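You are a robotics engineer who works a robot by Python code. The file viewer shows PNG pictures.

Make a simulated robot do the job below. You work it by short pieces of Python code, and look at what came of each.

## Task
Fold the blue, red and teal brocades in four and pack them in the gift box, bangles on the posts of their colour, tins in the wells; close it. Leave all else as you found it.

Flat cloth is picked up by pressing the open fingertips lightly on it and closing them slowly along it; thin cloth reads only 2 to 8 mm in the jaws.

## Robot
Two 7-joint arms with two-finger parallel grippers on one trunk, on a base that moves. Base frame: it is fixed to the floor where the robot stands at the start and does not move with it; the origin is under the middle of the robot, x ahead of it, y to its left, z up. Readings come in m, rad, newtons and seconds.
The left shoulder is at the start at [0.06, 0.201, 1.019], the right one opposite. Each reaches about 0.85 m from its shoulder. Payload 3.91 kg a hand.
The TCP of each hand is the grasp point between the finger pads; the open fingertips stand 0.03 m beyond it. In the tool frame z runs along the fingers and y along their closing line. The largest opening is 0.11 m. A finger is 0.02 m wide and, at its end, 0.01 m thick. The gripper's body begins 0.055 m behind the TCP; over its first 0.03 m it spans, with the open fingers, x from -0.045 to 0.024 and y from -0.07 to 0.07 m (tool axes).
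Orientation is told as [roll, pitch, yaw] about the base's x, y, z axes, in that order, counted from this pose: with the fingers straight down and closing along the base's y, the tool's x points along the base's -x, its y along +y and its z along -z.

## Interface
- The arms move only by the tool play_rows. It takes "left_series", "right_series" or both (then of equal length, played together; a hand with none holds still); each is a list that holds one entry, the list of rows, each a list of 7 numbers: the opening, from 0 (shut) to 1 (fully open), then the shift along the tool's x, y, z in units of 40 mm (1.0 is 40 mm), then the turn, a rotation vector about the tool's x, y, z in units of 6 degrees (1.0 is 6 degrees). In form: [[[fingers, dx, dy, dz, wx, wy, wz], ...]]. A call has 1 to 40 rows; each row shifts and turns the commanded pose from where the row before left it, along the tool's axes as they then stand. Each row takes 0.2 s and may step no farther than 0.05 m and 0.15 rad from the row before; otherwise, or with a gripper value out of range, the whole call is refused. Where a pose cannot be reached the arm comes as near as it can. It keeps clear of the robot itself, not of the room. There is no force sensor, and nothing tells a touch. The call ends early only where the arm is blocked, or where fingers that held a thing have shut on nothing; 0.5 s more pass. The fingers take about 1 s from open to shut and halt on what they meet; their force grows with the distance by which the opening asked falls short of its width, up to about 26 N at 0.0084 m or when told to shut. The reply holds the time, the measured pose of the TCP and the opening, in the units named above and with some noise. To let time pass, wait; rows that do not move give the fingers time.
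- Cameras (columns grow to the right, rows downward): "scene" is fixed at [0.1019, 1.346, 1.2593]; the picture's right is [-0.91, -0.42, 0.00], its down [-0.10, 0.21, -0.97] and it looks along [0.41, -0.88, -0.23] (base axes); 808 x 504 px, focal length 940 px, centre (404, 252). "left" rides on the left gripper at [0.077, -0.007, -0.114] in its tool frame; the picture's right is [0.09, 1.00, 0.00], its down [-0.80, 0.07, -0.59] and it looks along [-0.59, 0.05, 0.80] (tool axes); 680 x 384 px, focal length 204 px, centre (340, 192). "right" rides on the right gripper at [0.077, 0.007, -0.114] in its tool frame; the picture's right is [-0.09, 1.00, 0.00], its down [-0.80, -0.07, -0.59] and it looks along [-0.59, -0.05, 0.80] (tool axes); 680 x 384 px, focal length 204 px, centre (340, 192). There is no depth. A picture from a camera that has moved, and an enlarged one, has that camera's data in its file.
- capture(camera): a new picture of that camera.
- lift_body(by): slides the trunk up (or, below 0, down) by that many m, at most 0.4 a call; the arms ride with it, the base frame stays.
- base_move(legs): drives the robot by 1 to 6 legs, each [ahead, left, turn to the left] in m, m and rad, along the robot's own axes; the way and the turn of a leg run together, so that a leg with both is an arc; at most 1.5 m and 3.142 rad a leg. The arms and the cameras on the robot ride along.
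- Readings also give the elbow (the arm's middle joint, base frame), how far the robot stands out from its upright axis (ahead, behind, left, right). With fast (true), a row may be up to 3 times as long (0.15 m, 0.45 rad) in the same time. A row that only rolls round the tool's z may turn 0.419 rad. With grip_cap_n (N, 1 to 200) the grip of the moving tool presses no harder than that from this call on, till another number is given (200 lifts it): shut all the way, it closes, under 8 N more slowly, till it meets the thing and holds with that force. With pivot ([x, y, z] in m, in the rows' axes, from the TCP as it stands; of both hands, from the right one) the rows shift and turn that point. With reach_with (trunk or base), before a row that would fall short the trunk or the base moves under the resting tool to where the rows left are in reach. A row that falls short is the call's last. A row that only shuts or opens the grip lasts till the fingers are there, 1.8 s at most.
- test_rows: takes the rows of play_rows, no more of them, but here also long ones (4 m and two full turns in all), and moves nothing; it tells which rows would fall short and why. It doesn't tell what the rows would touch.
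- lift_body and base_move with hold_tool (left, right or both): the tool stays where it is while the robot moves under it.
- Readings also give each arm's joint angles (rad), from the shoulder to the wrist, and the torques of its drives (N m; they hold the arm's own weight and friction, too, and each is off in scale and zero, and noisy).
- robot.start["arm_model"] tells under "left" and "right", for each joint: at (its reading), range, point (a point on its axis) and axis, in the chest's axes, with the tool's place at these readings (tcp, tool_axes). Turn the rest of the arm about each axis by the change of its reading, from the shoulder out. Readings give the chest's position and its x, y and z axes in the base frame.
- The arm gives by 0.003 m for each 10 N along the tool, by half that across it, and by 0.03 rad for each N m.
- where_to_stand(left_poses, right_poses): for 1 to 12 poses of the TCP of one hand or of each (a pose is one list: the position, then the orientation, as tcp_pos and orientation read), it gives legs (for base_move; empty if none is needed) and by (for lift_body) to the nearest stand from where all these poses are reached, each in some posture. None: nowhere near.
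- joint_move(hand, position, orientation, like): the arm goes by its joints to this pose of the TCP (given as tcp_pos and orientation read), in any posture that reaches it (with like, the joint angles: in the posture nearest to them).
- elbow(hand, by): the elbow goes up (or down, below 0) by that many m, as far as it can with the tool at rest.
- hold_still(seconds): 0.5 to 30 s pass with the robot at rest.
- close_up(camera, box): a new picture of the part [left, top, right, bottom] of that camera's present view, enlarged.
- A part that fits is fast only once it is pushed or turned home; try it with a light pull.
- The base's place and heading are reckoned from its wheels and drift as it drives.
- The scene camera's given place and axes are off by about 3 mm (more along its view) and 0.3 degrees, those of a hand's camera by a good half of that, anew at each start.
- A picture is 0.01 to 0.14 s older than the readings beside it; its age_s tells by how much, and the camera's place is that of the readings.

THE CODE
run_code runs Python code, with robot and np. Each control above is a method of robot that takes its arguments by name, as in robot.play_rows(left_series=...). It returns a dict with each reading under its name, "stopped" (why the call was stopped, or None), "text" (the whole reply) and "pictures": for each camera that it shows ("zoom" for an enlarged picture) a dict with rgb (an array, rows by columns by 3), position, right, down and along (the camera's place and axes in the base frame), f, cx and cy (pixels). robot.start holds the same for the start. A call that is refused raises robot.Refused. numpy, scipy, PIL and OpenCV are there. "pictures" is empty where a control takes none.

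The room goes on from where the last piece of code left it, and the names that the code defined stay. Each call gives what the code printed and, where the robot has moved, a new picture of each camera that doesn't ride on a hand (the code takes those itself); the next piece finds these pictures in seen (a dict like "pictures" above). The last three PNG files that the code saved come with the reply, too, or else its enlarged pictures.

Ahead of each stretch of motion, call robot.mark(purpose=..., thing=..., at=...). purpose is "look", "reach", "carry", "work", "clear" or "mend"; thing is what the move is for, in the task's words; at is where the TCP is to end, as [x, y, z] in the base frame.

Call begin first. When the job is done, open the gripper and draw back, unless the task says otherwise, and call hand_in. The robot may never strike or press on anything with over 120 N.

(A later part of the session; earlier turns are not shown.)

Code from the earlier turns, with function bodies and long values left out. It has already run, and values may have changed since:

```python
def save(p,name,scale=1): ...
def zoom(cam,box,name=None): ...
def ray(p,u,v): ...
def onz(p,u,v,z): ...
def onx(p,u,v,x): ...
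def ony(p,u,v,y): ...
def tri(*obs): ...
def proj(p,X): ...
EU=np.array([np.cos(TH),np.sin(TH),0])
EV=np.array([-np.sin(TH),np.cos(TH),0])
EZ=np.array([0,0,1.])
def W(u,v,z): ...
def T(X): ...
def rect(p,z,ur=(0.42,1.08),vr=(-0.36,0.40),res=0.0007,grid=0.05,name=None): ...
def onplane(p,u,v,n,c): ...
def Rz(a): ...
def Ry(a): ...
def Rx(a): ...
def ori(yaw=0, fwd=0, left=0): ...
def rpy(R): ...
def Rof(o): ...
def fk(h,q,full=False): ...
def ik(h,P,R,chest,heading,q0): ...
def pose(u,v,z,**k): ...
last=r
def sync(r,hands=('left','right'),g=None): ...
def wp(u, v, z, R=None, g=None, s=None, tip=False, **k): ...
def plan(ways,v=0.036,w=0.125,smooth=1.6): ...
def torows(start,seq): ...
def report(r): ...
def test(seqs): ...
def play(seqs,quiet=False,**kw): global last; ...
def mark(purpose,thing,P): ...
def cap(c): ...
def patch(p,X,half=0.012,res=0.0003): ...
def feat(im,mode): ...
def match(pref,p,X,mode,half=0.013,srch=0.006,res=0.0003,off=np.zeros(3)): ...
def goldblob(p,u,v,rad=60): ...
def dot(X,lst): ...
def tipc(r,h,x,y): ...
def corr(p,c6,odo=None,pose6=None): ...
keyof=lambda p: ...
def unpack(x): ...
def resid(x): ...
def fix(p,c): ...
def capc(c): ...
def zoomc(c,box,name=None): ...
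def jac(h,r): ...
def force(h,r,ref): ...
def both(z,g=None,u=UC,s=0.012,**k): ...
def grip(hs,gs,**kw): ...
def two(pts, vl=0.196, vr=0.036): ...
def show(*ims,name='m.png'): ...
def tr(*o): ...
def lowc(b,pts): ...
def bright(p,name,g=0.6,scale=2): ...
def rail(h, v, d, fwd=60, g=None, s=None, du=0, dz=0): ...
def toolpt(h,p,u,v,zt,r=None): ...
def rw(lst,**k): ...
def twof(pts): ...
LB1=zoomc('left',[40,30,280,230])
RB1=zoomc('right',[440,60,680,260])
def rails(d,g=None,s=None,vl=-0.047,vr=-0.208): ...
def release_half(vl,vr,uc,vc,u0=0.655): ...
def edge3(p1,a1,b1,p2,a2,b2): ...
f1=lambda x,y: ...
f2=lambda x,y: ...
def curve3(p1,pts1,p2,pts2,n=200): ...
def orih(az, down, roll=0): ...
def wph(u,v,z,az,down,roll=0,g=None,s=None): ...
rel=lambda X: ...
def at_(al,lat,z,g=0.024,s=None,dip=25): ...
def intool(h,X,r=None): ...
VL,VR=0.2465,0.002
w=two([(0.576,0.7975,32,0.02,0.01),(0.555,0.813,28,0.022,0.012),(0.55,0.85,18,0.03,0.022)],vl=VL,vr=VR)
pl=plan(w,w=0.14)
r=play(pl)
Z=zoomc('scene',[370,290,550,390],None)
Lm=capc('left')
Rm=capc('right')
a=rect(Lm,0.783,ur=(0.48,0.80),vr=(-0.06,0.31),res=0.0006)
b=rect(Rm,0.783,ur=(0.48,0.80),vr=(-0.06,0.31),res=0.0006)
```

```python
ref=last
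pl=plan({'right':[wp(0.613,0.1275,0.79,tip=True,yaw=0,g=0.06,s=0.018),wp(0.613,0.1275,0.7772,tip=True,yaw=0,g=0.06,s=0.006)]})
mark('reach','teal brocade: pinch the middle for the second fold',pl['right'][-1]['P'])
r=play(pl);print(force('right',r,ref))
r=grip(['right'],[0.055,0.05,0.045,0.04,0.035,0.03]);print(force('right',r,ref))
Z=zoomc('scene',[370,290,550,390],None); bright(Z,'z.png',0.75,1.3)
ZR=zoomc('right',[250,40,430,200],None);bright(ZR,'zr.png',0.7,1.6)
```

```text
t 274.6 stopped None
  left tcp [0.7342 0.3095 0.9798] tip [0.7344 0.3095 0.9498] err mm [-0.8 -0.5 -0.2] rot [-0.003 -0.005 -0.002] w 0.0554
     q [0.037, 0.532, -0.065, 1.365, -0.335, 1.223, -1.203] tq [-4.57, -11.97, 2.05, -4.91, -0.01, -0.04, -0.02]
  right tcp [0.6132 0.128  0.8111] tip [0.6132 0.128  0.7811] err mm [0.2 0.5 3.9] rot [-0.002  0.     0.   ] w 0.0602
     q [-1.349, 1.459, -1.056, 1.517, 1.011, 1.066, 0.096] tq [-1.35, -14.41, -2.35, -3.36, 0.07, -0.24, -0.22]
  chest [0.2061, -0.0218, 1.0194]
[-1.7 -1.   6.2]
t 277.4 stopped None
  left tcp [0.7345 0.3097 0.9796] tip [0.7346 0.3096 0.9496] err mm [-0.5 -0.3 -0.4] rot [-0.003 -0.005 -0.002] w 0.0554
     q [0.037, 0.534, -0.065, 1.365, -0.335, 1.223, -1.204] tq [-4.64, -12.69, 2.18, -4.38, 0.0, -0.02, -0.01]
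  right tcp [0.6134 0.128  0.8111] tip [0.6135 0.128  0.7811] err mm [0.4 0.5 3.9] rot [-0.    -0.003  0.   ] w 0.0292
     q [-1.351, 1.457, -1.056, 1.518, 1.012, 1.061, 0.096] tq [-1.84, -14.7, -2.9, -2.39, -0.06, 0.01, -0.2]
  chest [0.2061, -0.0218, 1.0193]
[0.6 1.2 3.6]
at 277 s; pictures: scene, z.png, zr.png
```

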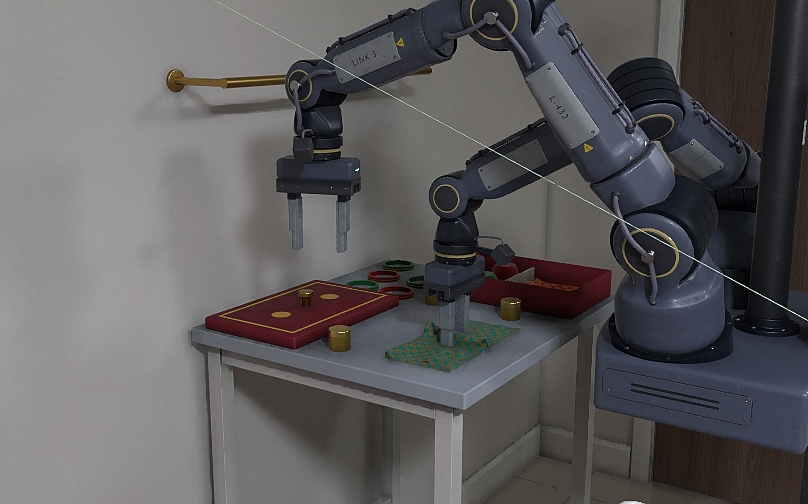

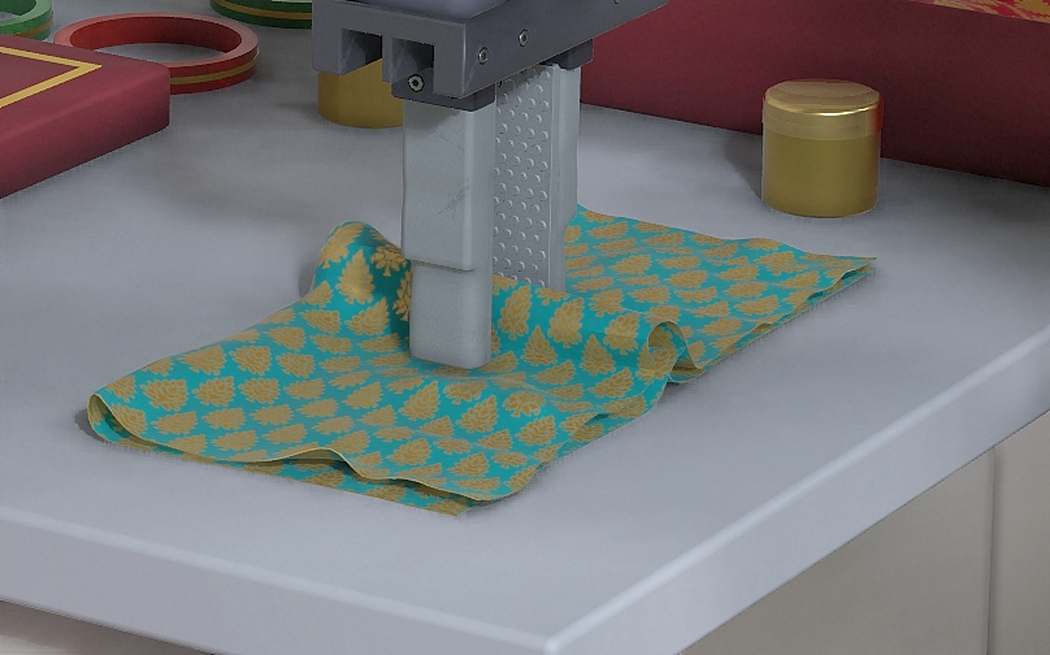

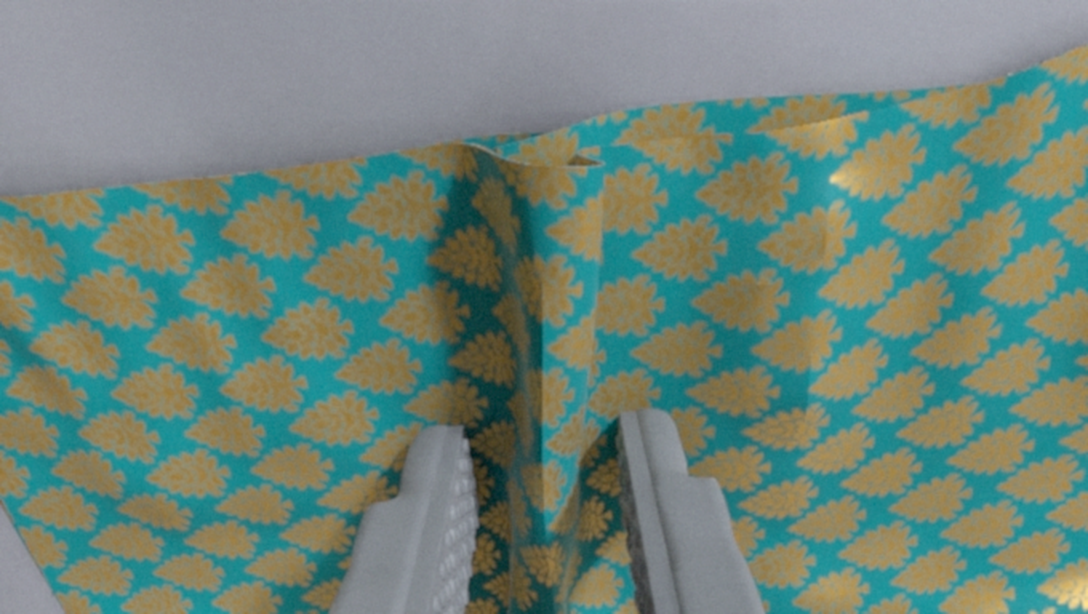

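```python
r=grip(['right'],[0.024,0.018,0.012,0.0]);print(force('right',r,ref))
Z=zoomc('scene',[370,290,550,390],None); bright(Z,'z.png',0.75,1.3)
ZR=zoomc('right',[250,40,430,200],None);bright(ZR,'zr.png',0.7,1.6)
```

```text
t 284.0 stopped None
  left tcp [0.7344 0.3097 0.9797] tip [0.7346 0.3096 0.9497] err mm [-0.6 -0.3 -0.3] rot [-0.003 -0.005 -0.002] w 0.0554
     q [0.037, 0.534, -0.065, 1.365, -0.335, 1.223, -1.203] tq [-4.58, -12.5, 2.25, -4.9, -0.04, -0.04, -0.05]
  right tcp [0.6133 0.1276 0.8115] tip [0.6135 0.1277 0.7815] err mm [0.3 0.1 4.3] rot [ 0.001 -0.007  0.   ] w 0.0046
     q [-1.351, 1.454, -1.054, 1.524, 1.014, 1.056, 0.093] tq [-1.17, -13.94, -2.96, -2.35, -0.24, -0.09, -0.27]
  chest [0.2061, -0.0217, 1.0193]
[-0.8  1.4  5.6]
at 284 s; pictures: scene, z.png, zr.png
```

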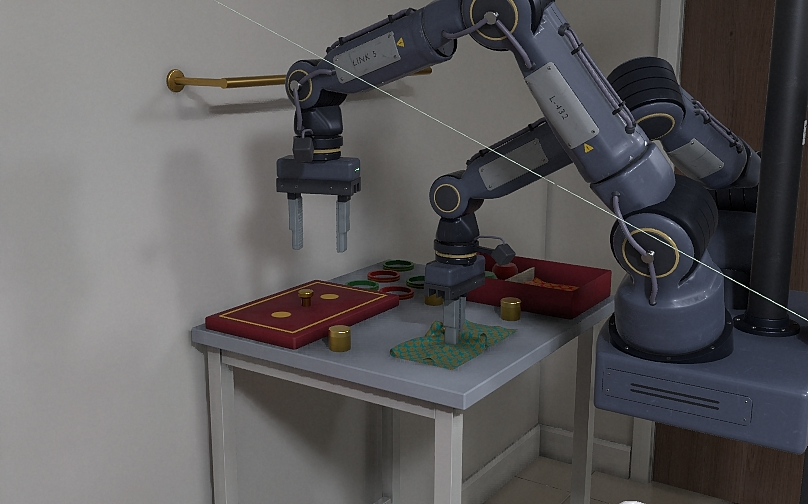

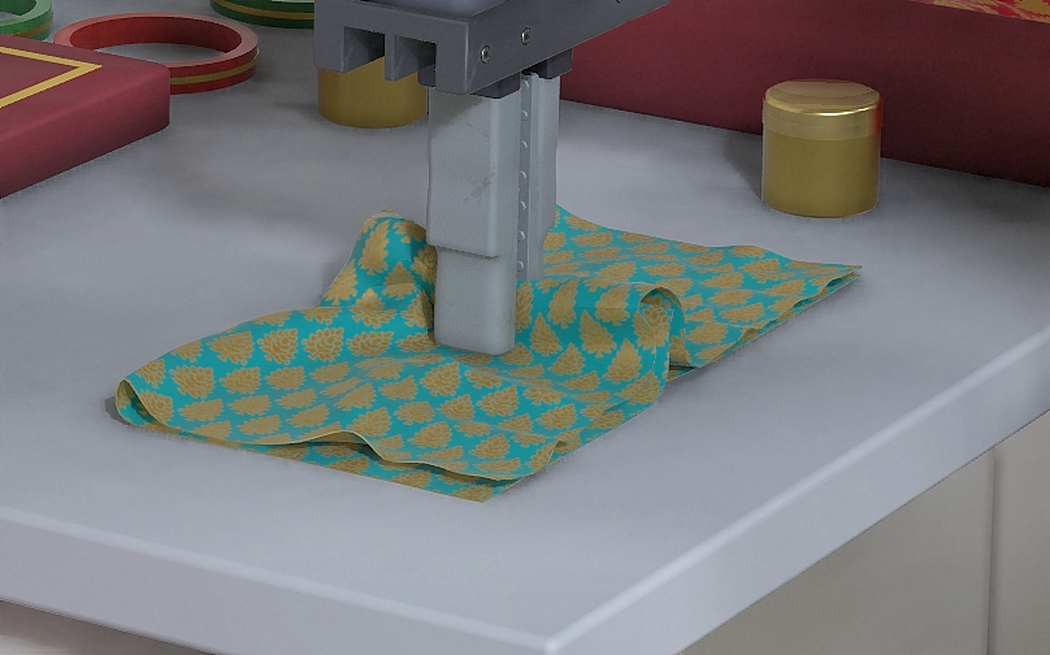

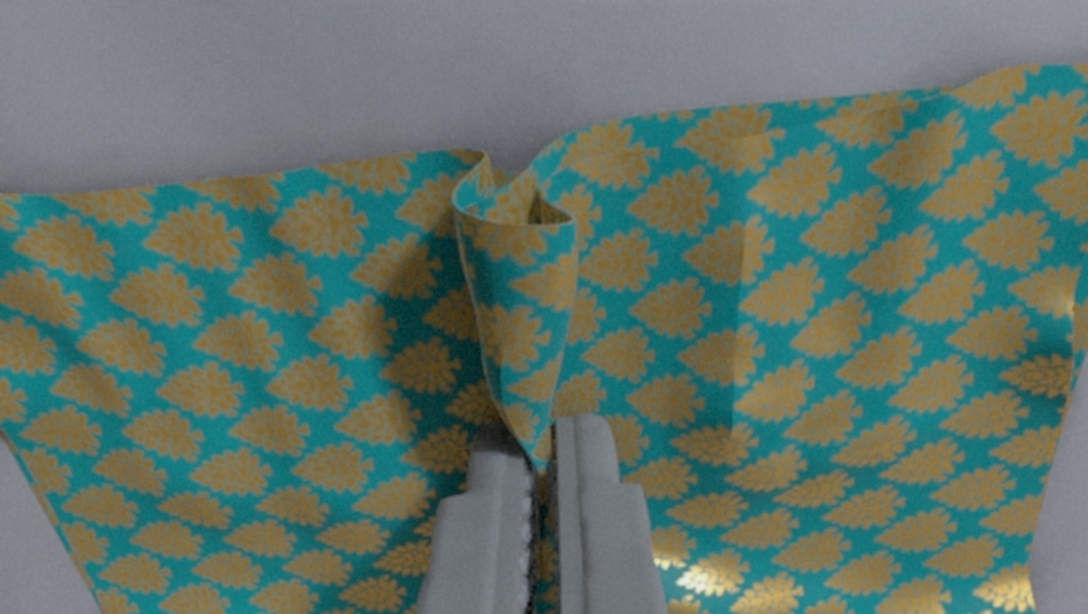

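```python
pl=plan({'right':[wp(0.612,0.1275,0.83,tip=True,yaw=0,s=0.016),wp(0.604,0.105,0.912,tip=True,yaw=0,s=0.022),wp(0.594,0.03,0.935,tip=True,yaw=0,s=0.022),wp(0.587,-0.02,0.935,tip=True,yaw=0,s=0.018)]},smooth=2)
r=test(pl)
if 'every row' in r['text']:
    mark('carry','teal brocade, folded in four: to the gift box',W(0.587,-0.222,0.85))
    r=play(pl)
    Z=zoomc('scene',[430,190,620,330],None); bright(Z,'z.png',0.75,1.3)
    Rm=capc('right');bright(Rm,'r.png',0.7,2)
```

```text
test: 16 rows; every row is in reach
t 287.6 stopped None
  left tcp [0.7345 0.3097 0.9795] tip [0.7346 0.3096 0.9495] err mm [-0.5 -0.3 -0.5] rot [-0.003 -0.005 -0.002] w 0.0554
     q [0.038, 0.534, -0.065, 1.365, -0.335, 1.223, -1.204] tq [-5.01, -12.38, 2.07, -4.85, -0.01, -0.01, -0.01]
  right tcp [ 0.5862 -0.0192  0.9668] tip [ 0.5863 -0.0192  0.9368] err mm [-0.8  0.8  1.8] rot [-0.    -0.003  0.   ] w 0.0026
     q [-1.473, 1.03, -1.388, 1.843, 0.714, 1.208, -0.129] tq [-2.16, -10.42, -3.42, -4.59, -0.16, -0.01, -0.18]
  chest [0.2062, -0.0222, 1.0193]
at 288 s; pictures: scene, z.png, r.png
```

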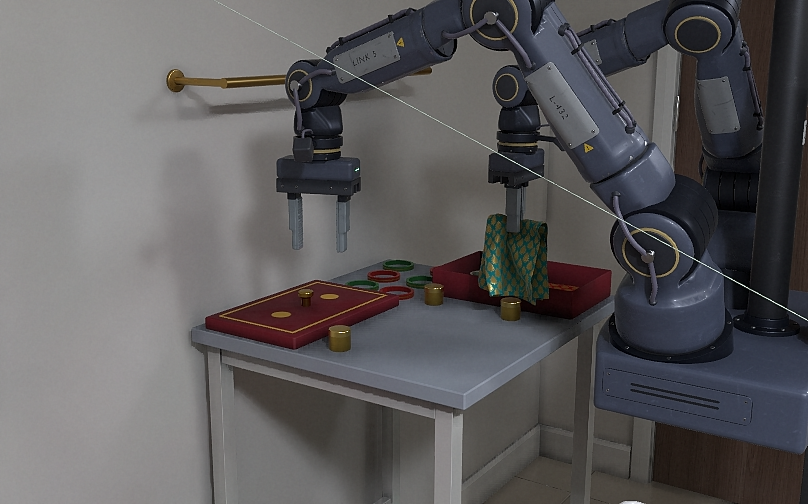

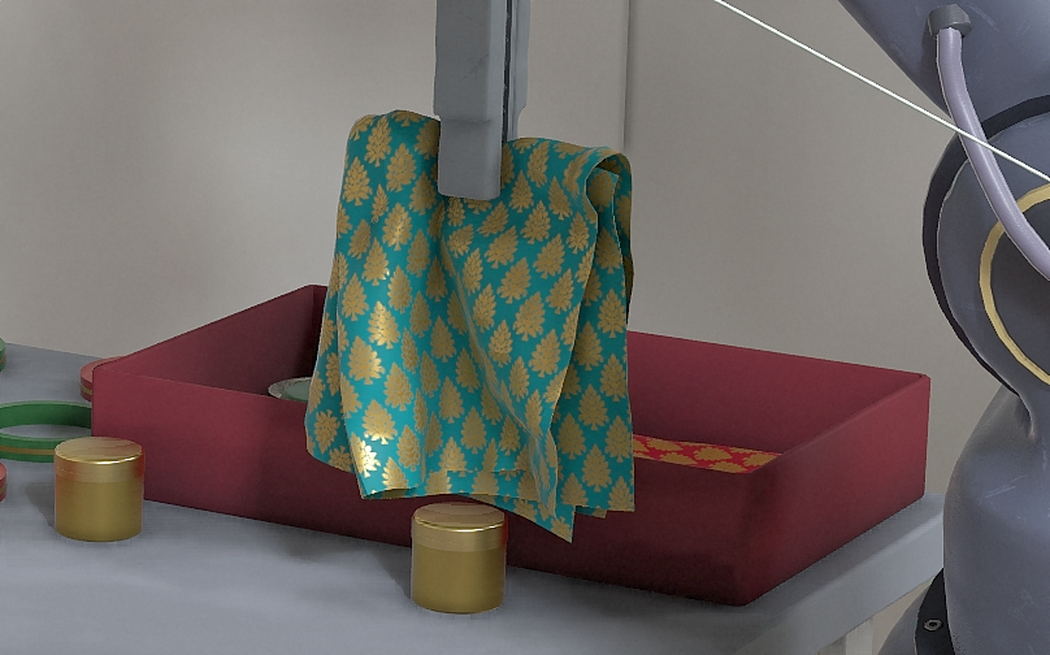

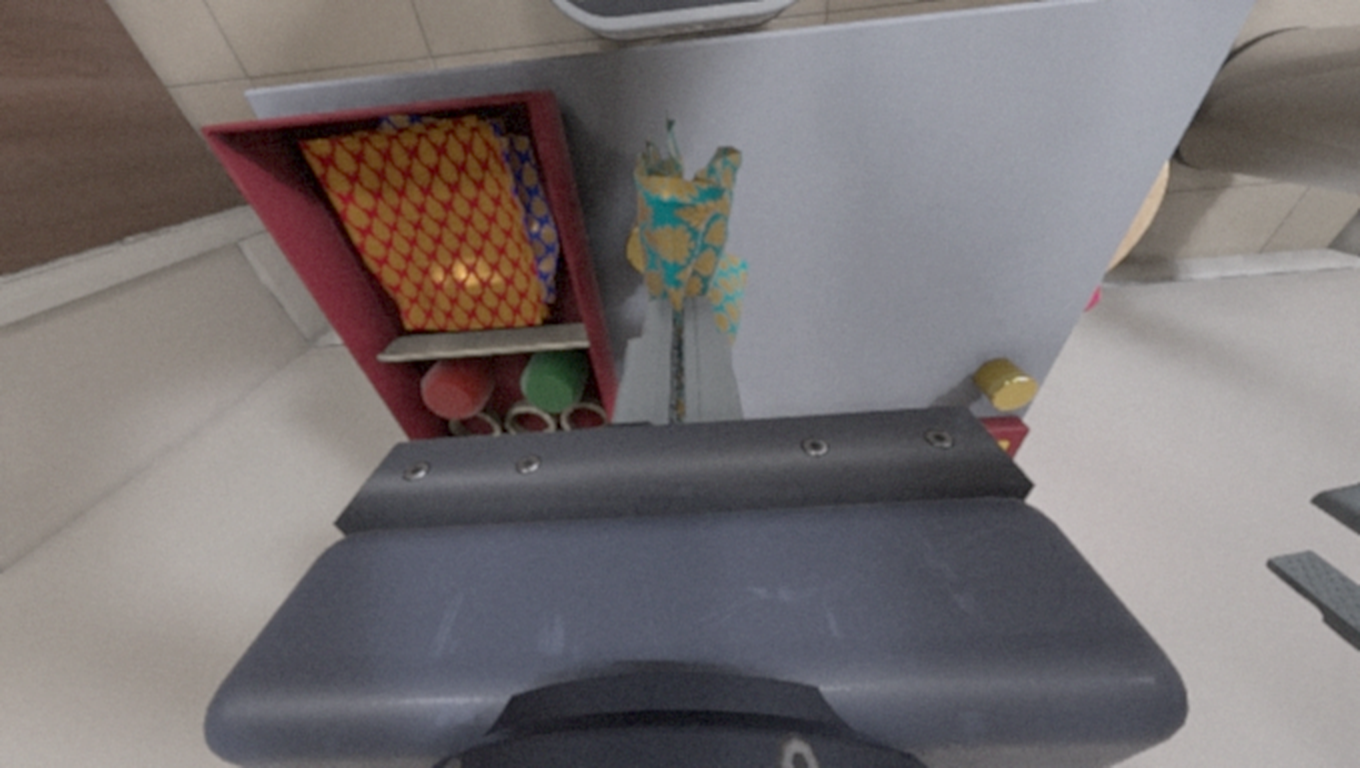

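```python
Z=zoomc('scene',[470,205,570,315],None); bright(Z,'z.png',0.7,1.3)
Z2=zoomc('scene',[500,270,560,310],None); bright(Z2,'z2.png',0.7,1.3)
ZR=zoomc('right',[295,50,395,170],None);bright(ZR,'zr.png',0.65,1.6)
```

```text
at 289 s; pictures: z.png, z2.png, zr.png
```

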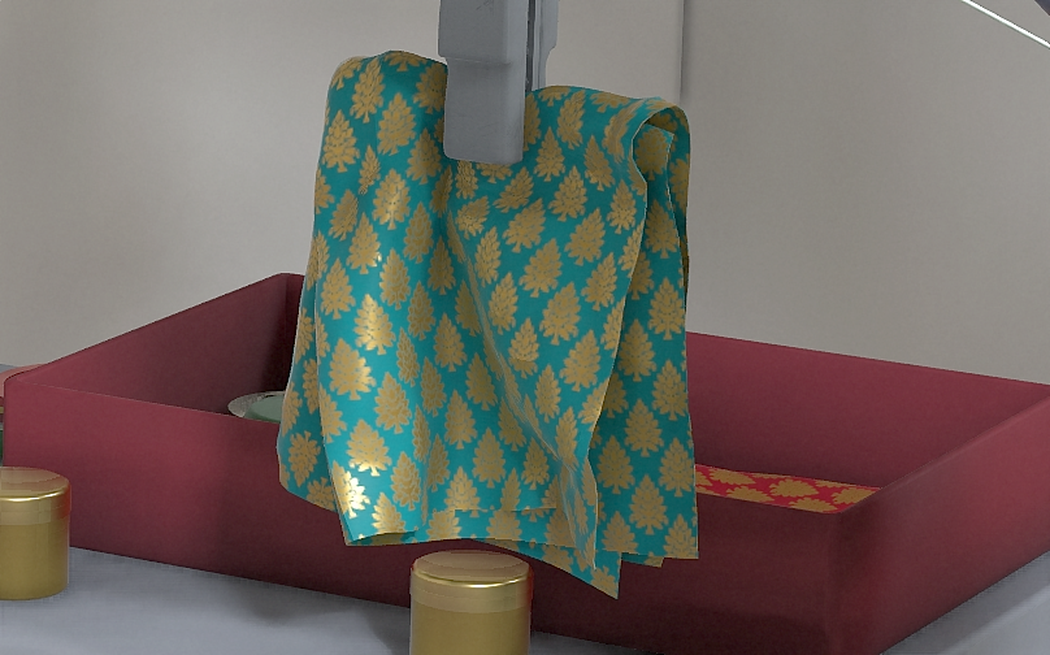

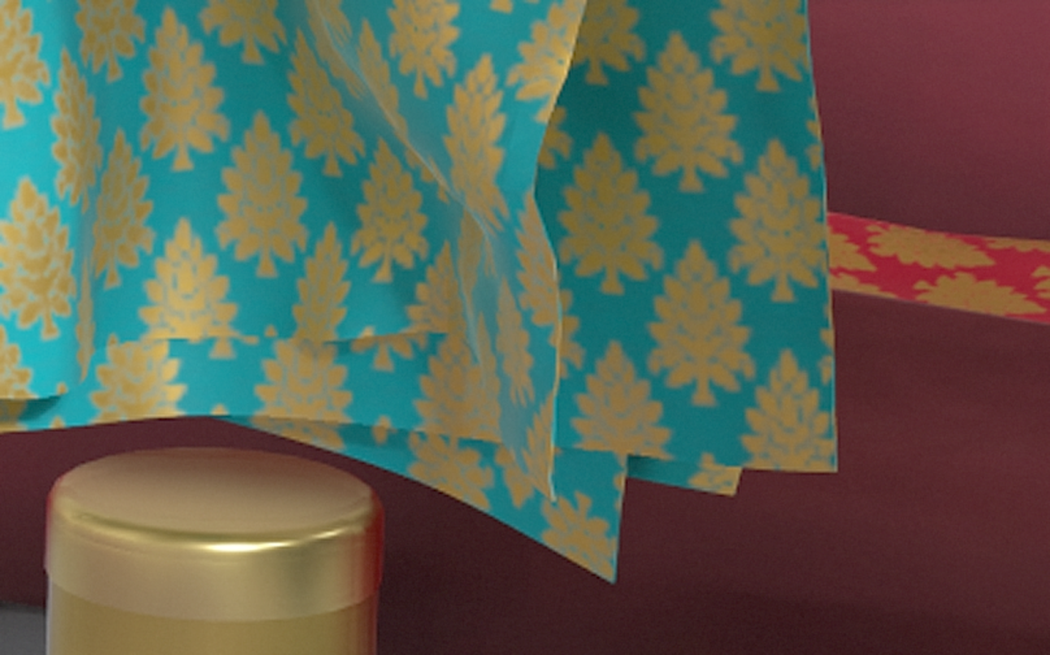

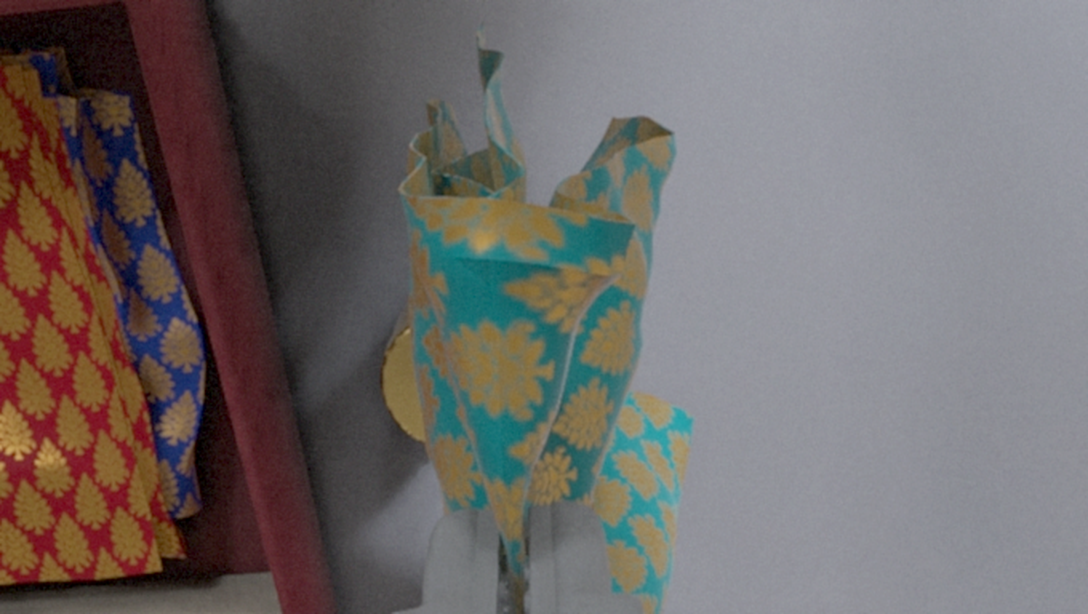

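```python
pts=[(-0.065,0.93,6,0.016),(-0.09,0.912,12,0.014),(-0.125,0.882,18,0.014),(-0.163,0.85,24,0.014),(-0.197,0.83,25,0.012),(-0.222,0.82,24,0.01)]
pl=plan({'right':[wp(0.587,v,z,tip=True,yaw=0,left=l,s=s) for v,z,l,s in pts]})
r=test(pl)
if 'every row' in r['text']:
    r=play(pl)
    Z=zoomc('scene',[480,225,630,325],None); bright(Z,'z.png',0.7,1.3)
    Rm=capc('right');bright(Rm,'r.png',0.65,2)
```

```text
test: 21 rows; every row is in reach
t 293.5 stopped None
  left tcp [0.7345 0.3089 0.9806] tip [0.7346 0.3088 0.9506] err mm [-0.5 -1.1  0.6] rot [-0.001 -0.004 -0.002] w 0.0554
     q [0.038, 0.531, -0.065, 1.363, -0.335, 1.227, -1.204] tq [-4.65, -12.19, 2.21, -4.82, -0.03, -0.01, -0.02]
  right tcp [ 0.5867 -0.2344  0.8496] tip [ 0.5868 -0.2221  0.8222] err mm [-0.3 -0.2  2.2] rot [ 0.002 -0.003  0.   ] w 0.0026
     q [-0.517, 0.775, -1.136, 2.033, 0.935, 1.011, -1.131] tq [-3.77, -9.75, -1.03, -3.12, 0.01, 0.33, -0.12]
  chest [0.2064, -0.023, 1.0188]
at 293 s; pictures: scene, z.png, r.png
```

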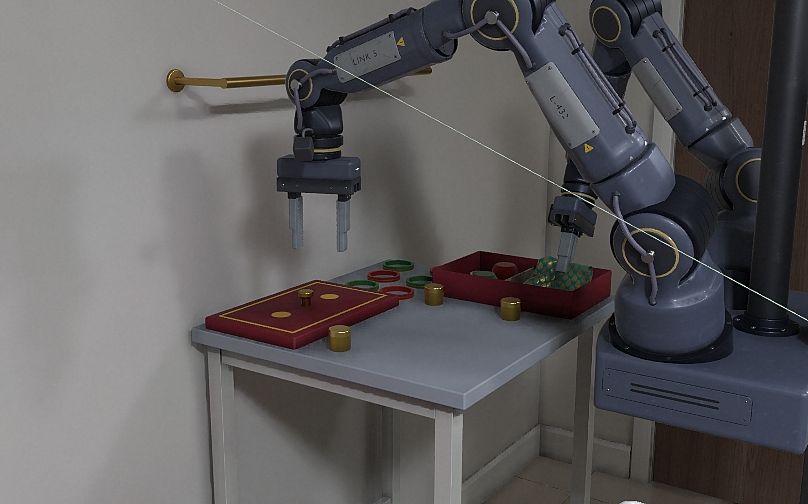

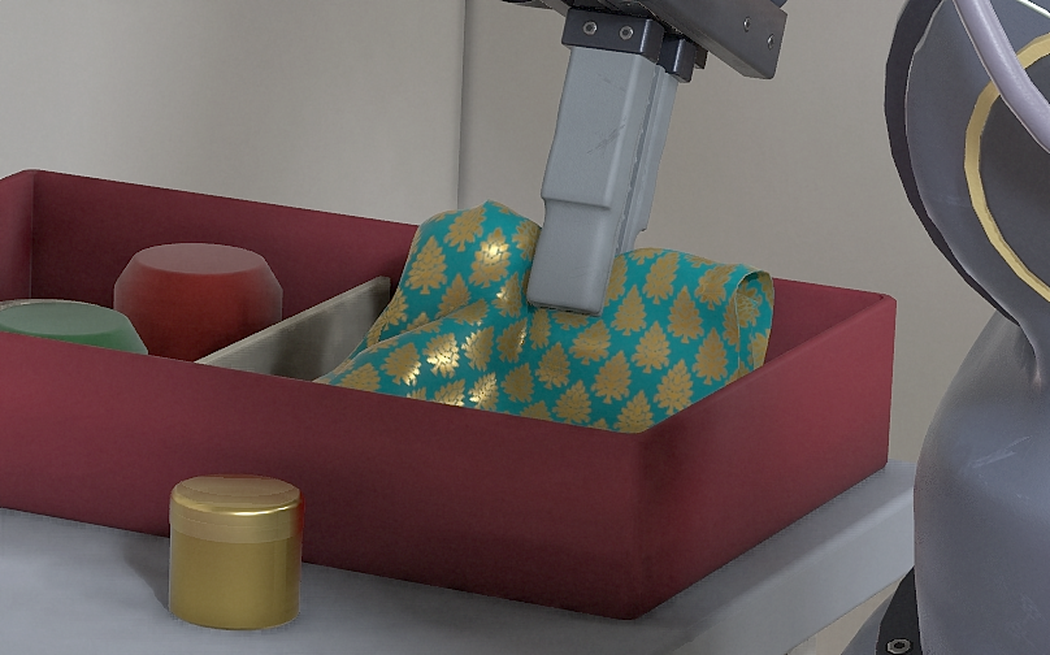

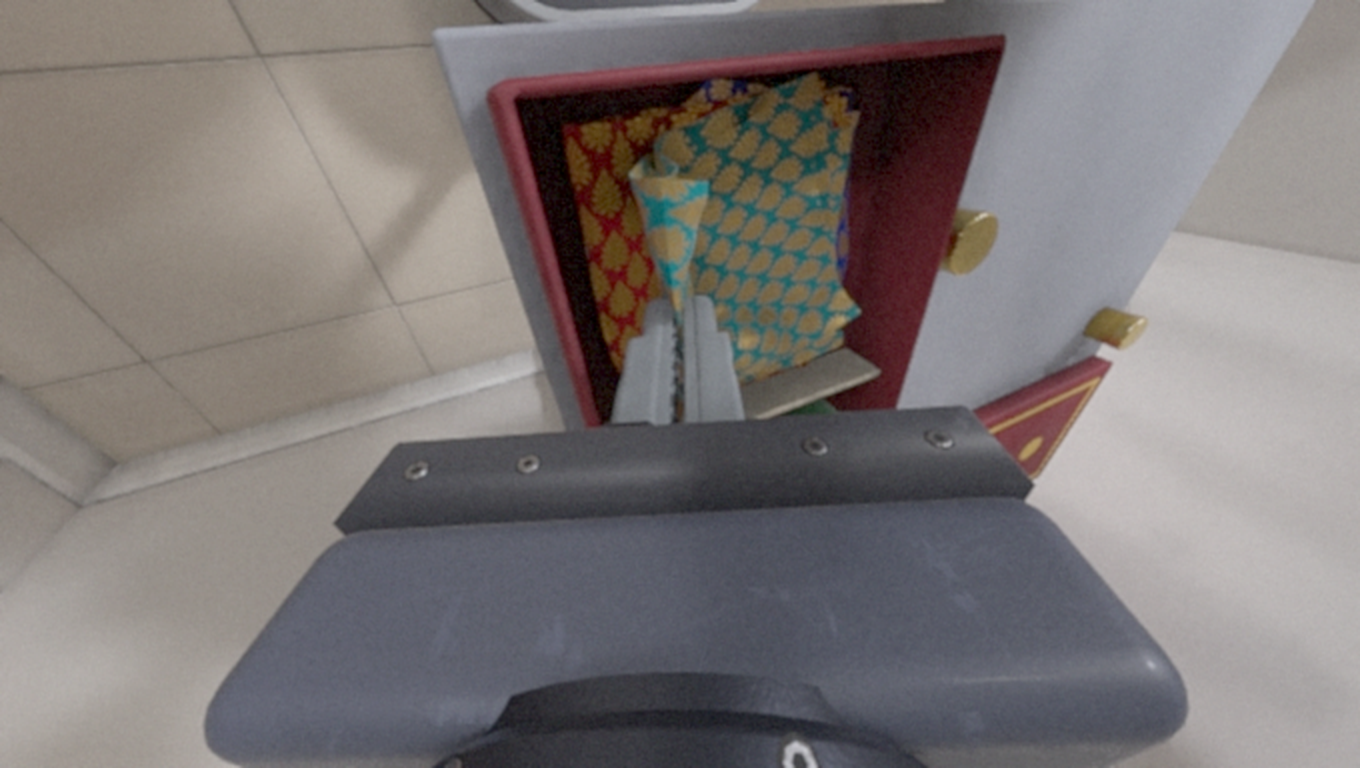

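```python
ZR=zoomc('right',[270,20,460,210],None);bright(ZR,'zr.png',0.55,1.6)
Rb=bright(Rm,None,0.55)
rect(Rb,0.803,ur=(0.49,0.70),vr=(-0.28,-0.06),res=0.0003,grid=0.02,name='m2.png')
```

```text
at 293 s; pictures: zr.png, m2.png
```

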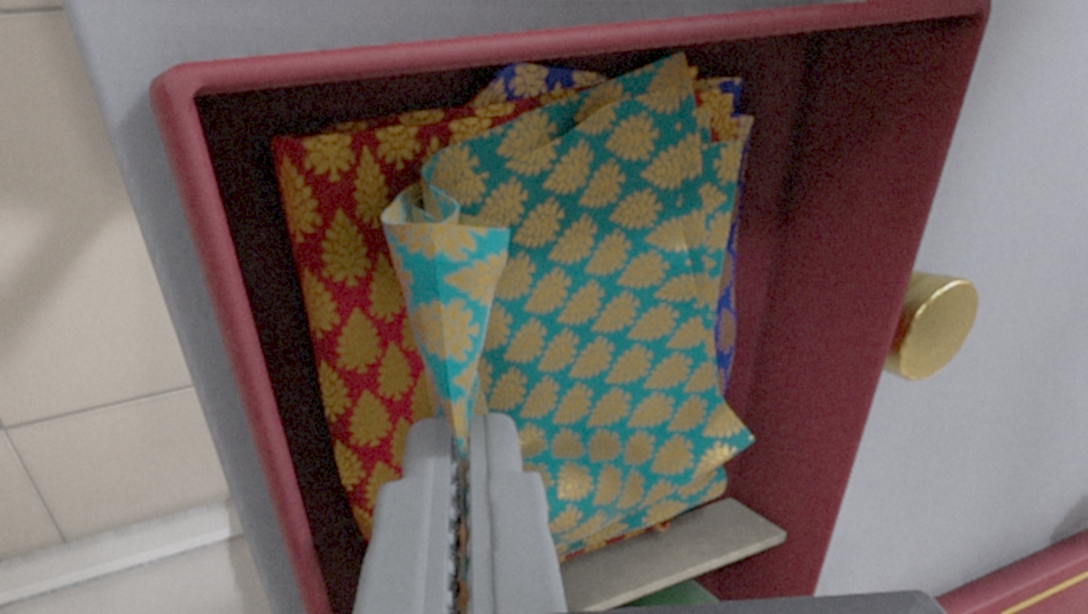

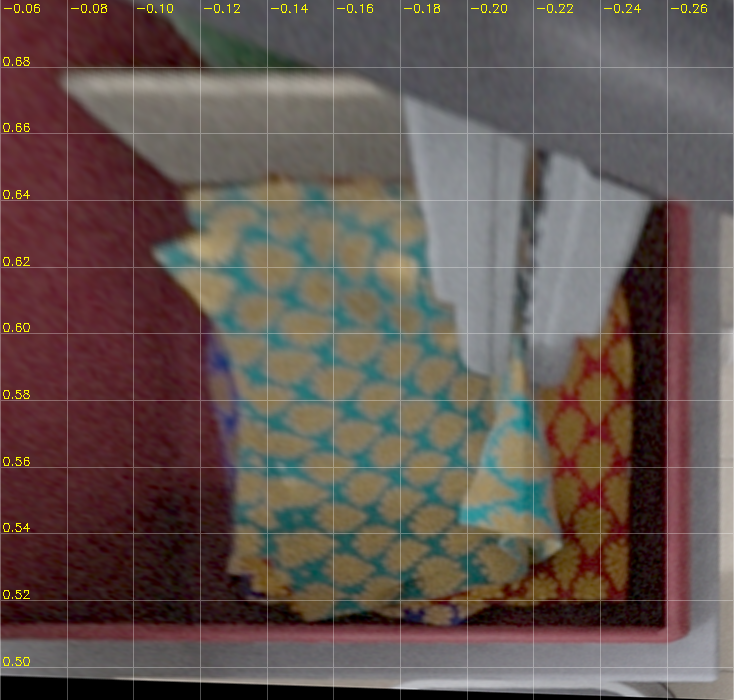

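```python
w=[wp(0.587,-0.2235,0.821,tip=True,yaw=0,left=24,g=0.018),wp(0.587,-0.235,0.831,tip=True,yaw=0,left=24,g=0.018,s=0.01),wp(0.587,-0.247,0.849,tip=True,yaw=0,left=22,g=0.018,s=0.012),
   wp(0.595,-0.225,0.885,tip=True,yaw=0,left=10,g=0.05,s=0.022),wp(0.62,-0.185,0.90,tip=True,yaw=0,left=0,g=0.076,s=0.025)]
w[0]['n']=2.5
pl=plan({'right':w});r=test(pl)
if 'every row' in r['text']:
    mark('clear','teal brocade: let go in the box',pl['right'][-1]['P'])
    r=play(pl)
    Z=zoomc('scene',[480,235,630,325],None); bright(Z,'z.png',0.7,1.3)
    Rm=capc('right');RT1=Rm
    ZR=zoomc('right',[240,0,450,210],None);bright(ZR,'zr.png',0.55,1.6);RT1z=ZR
    rect(bright(ZR,None,0.55),0.805,ur=(0.49,0.76),vr=(-0.28,-0.06),res=0.0003,grid=0.02,name='m2.png')
```

```text
test: 12 rows; every row is in reach
t 297.0 stopped None
  left tcp [0.7346 0.3092 0.9805] tip [0.7347 0.3092 0.9505] err mm [-0.4 -0.8  0.5] rot [-0.001 -0.004 -0.002] w 0.0554
     q [0.038, 0.532, -0.065, 1.363, -0.335, 1.225, -1.204] tq [-4.7, -12.79, 2.31, -4.84, 0.01, -0.01, -0.04]
  right tcp [ 0.6189 -0.1849  0.9325] tip [ 0.6191 -0.1851  0.9025] err mm [-1.1  0.1  2.5] rot [-0.005 -0.004  0.   ] w 0.0761
     q [-1.101, 0.937, -1.457, 1.932, 0.691, 1.052, -0.585] tq [-2.0, -9.19, -2.5, -4.44, 0.08, -0.11, -0.26]
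  chest [0.2063, -0.0226, 1.0191]
at 297 s; pictures: scene, z.png, zr.png, m2.png
```

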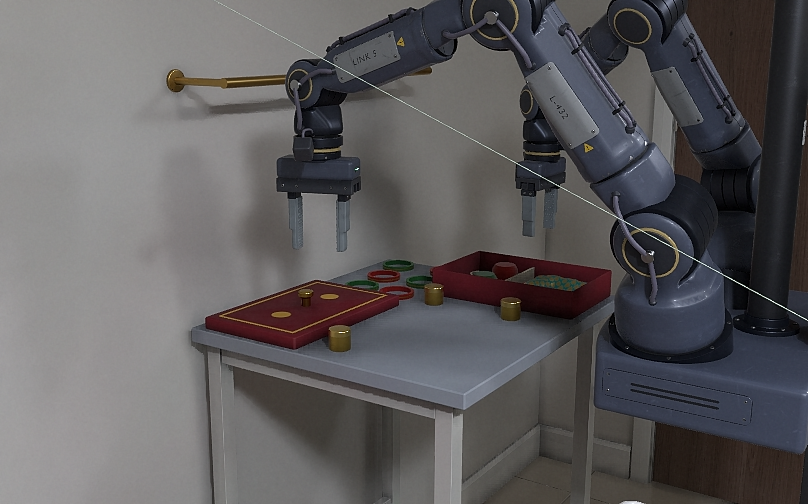

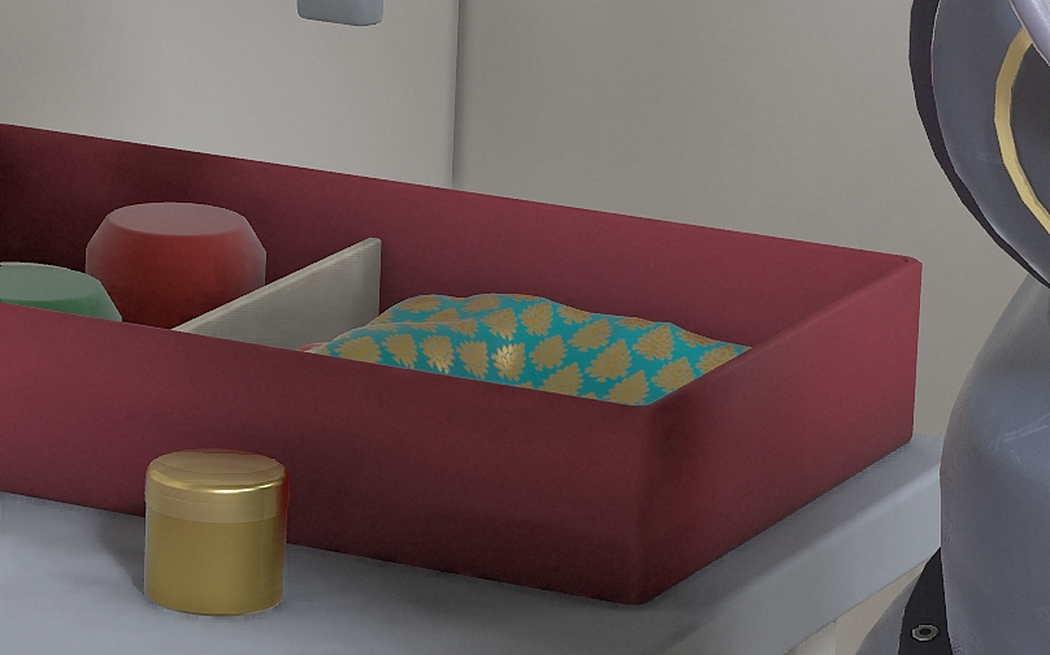

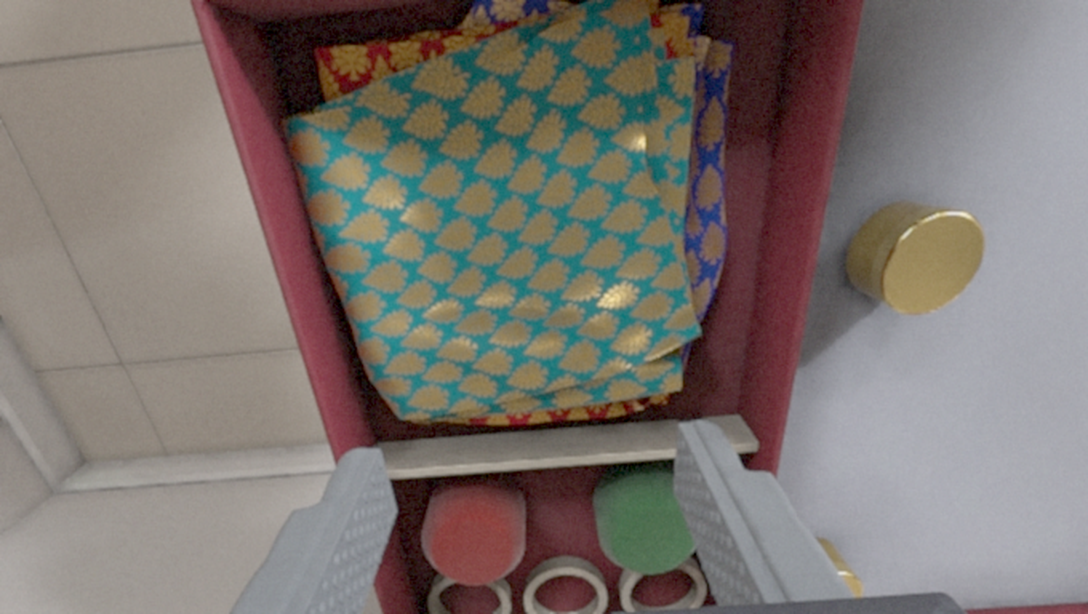

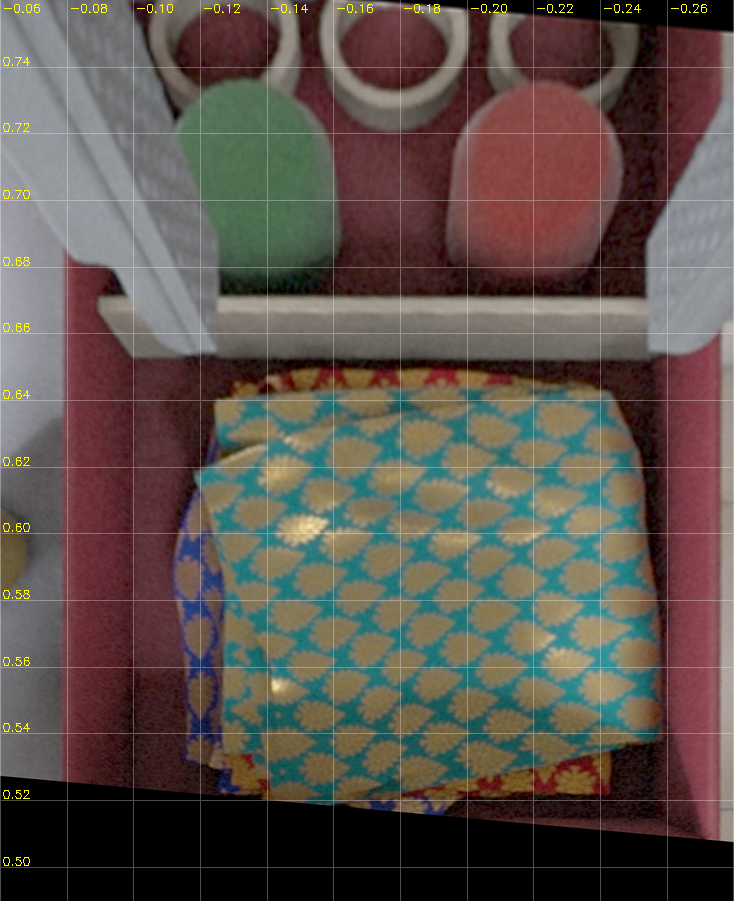

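```python
ZP=zoomc('right',[290,145,410,215],None);bright(ZP,'zr.png',0.55,1.6)
ZS=zoomc('scene',[455,250,535,295],None); bright(ZS,'z.png',0.65,1.3)
ZB=zoomc('scene',[335,250,455,310],None); bright(ZB,'zb.png',0.75,1.3)
```

```text
at 297 s; pictures: zr.png, z.png, zb.png
```

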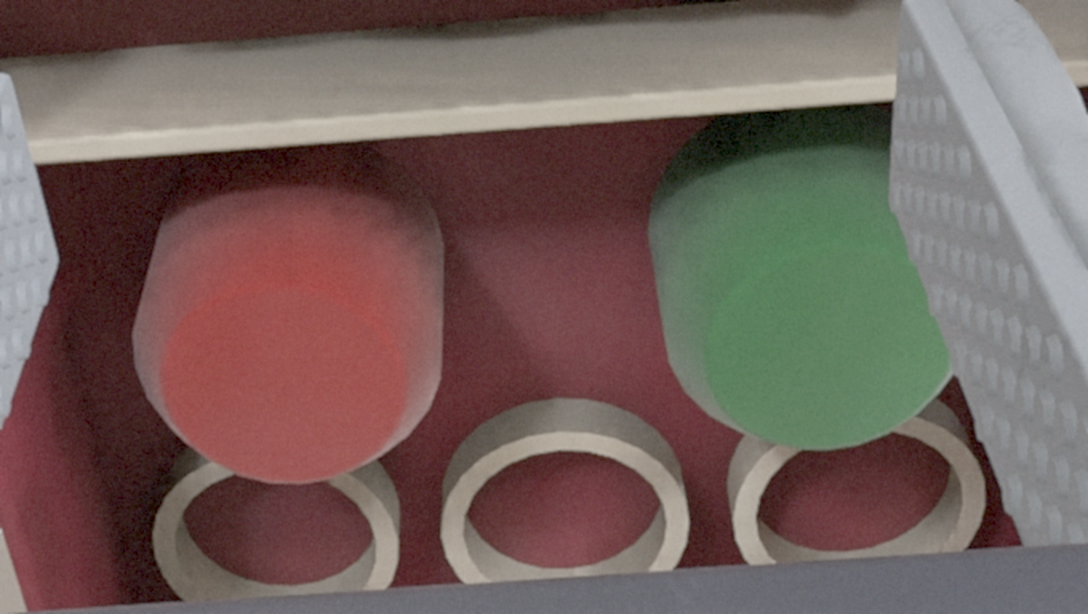

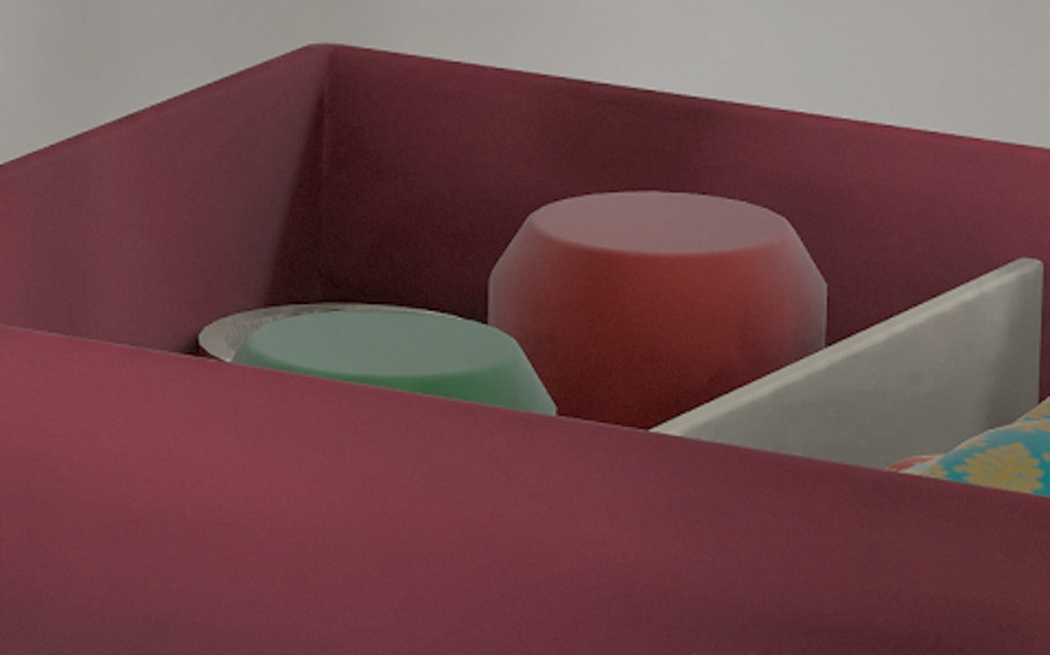

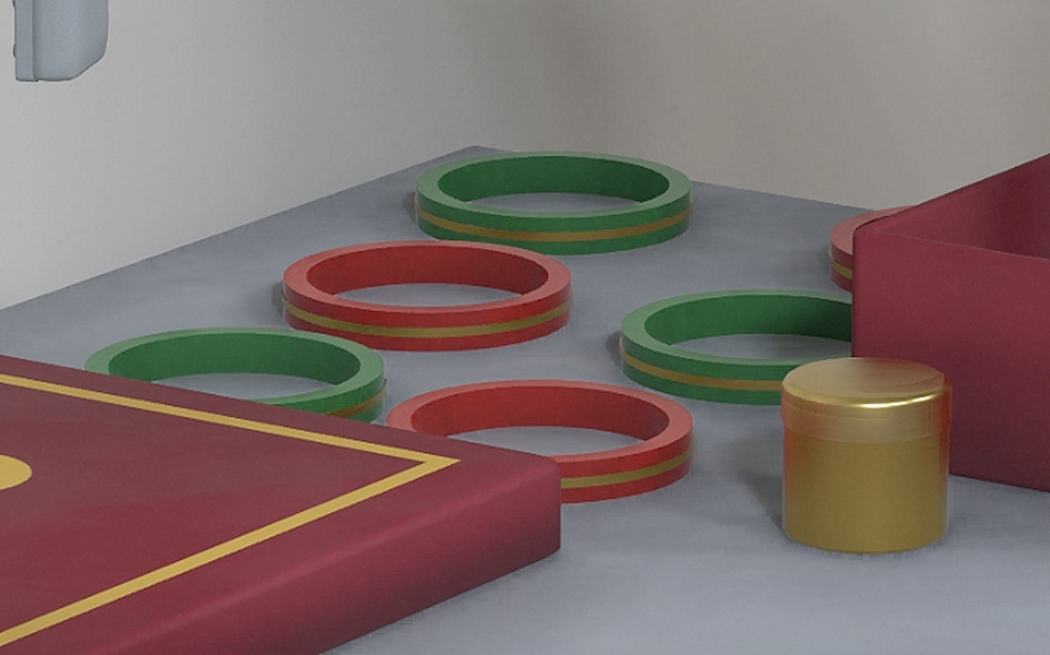

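```python
from scipy.optimize import least_squares
def fitc(obs,z=None,r=None,z0=0.81):
    # obs: list of (picture, points, scale); horizontal circle
    X0=np.mean([T(onz(obs[0][0],x/obs[0][2],y/obs[0][2],z or z0)) for x,y in obs[0][1]],axis=0)
    def un(q): 
        q=list(q);return q[0],q[1],(z if z else q[2]),(r if r else q[3])
    def res(q):
        u,v,zz,rr=un(q);th=np.linspace(0,2*np.pi,720);out=[]
        C=np.outer(u+rr*np.cos(th),EU)+np.outer(v+rr*np.sin(th),EV)+zz*EZ
        for p,pts,s in obs:
            d=C-p['position'];zc=d@p['along'];px=np.c_[p['cx']+p['f']*(d@p['right'])/zc,p['cy']+p['f']*(d@p['down'])/zc]
            for x,y in pts:
                D=np.linalg.norm(px-np.array([x,y])/s,axis=1);i=D.argmin();t=px[(i+1)%719]-px[i-1];t/=np.linalg.norm(t)+1e-12
                e=np.array([x,y])/s-px[i];out.append((e[0]*t[1]-e[1]*t[0])*zc[i]/p['f']*1000)
        return np.r_[out,(q[2]-z0)*1e-2,(q[3]-0.02)*1e-2]
    rr0=np.mean([np.linalg.norm(T(onz(obs[0][0],x/obs[0][2],y/obs[0][2],z or z0))[:2]-X0[:2]) for x,y in obs[0][1]])
    s=least_squares(res,[X0[0],X0[1],z or z0,rr0],x_scale=0.001,diff_step=1e-4)
    return np.round(un(s.x),4),round(float(np.sqrt(np.mean(s.fun**2))),2)
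rp=[(160,382),(175,335),(215,300),(285,283),(350,295),(395,332),(410,380),(395,430),(350,470),(295,484),(230,472),(180,432)]
rs=[(527,222),(560,200),(650,190),(750,202),(790,222),(750,245),(660,254),(570,244)]
gp=[(708,345),(725,298),(765,265),(830,248),(890,257),(950,365),(935,395),(890,435),(830,450),(770,438),(725,400)]
gs=[(246,342),(290,318),(380,310),(470,320),(516,342),(470,367),(390,376),(300,366)]
print('red',fitc([(ZP,rp,1.6),(ZS,rs,1.3)]));print('green',fitc([(ZP,gp,1.6),(ZS,gs,1.3)]))
for z in (0.79,0.795,0.80):
    print(z,'mid',fitc([(ZP,[(441,530),(455,482),(500,445),(565,431),(630,445),(675,482),(690,525),(675,568),(462,580)],1.6)],z=z),fitc([(ZP,[(466,520),(485,478),(525,455),(565,450),(610,458),(648,485),(663,520)],1.6)],z=z))
print('right well',fitc([(ZP,[(153,540),(165,500),(205,466),(355,478),(385,510),(398,550),(388,588),(180,598)],1.6),(ZS,[(199,340),(215,322),(260,308),(330,302),(400,306),(225,358)],1.3)],z0=0.797))
print('post body width',(827-488)/1.3/ZS['f']*((W(0.7,-0.218,0.81)-ZS['position'])@ZS['along']), 'chamfer h',(283-222)/1.3/ZS['f']*1.78)
```

```text
red (array([ 0.7038, -0.2193,  0.8209,  0.0193]), 0.54)
green (array([ 0.7045, -0.1358,  0.8208,  0.0188]), 0.55)
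0.79 mid (array([ 0.7626, -0.1782,  0.79  ,  0.0232]), 0.18) (array([ 0.762 , -0.1784,  0.79  ,  0.0184]), 0.18)
0.795 mid (array([ 0.7583, -0.1782,  0.795 ,  0.0227]), 0.18) (array([ 0.7577, -0.1784,  0.795 ,  0.018 ]), 0.18)
0.8 mid (array([ 0.754 , -0.1782,  0.8   ,  0.0222]), 0.18) (array([ 0.7534, -0.1784,  0.8   ,  0.0177]), 0.17)
right well (array([ 0.7617, -0.2322,  0.7919,  0.0231]), 0.32)
post body width 0.04946639279633719 chamfer h 0.00879301353045405
at 297 s; pictures: none, as the robot has not moved
```

```python
B={}
B['g_far_r']=[(416,187),(445,165),(550,150),(660,163),(691,185),(660,207),(555,221),(450,208)]
B['r_far_m']=[(282,277),(315,254),(425,239),(540,253),(572,276),(540,299),(430,314),(315,300)]
B['g_far_l']=[(84,367),(120,342),(235,327),(350,341),(385,366),(350,391)]
B['g_near_m']=[(620,327),(655,303),(765,289),(840,294),(655,351),(765,366)]
B['r_near_l']=[(387,420),(425,394),(540,378),(655,393),(694,419),(655,446),(570,460)]
for k,p in B.items(): print(k,fitc([(ZB,p,1.3)],z=0.789))
a=rect(bright(RB1,None,0.7),0.789,ur=(0.76,1.0),vr=(-0.29,0.02),res=0.0005,grid=0.02);b=rect(bright(LB1,None,0.7),0.789,ur=(0.76,1.0),vr=(-0.29,0.02),res=0.0005,grid=0.02)
show(a,b)
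```

```text
g_far_r (array([ 0.9501, -0.2165,  0.789 ,  0.0326]), 0.23)
r_far_m (array([ 0.9268, -0.1303,  0.789 ,  0.0327]), 0.08)
g_far_l (array([ 0.9176, -0.0437,  0.789 ,  0.0325]), 0.05)
g_near_m (array([ 0.839 , -0.1357,  0.789 ,  0.0327]), 0.09)
r_near_l (array([ 0.839 , -0.0454,  0.789 ,  0.0323]), 0.15)
at 297 s; pictures: m.png
```

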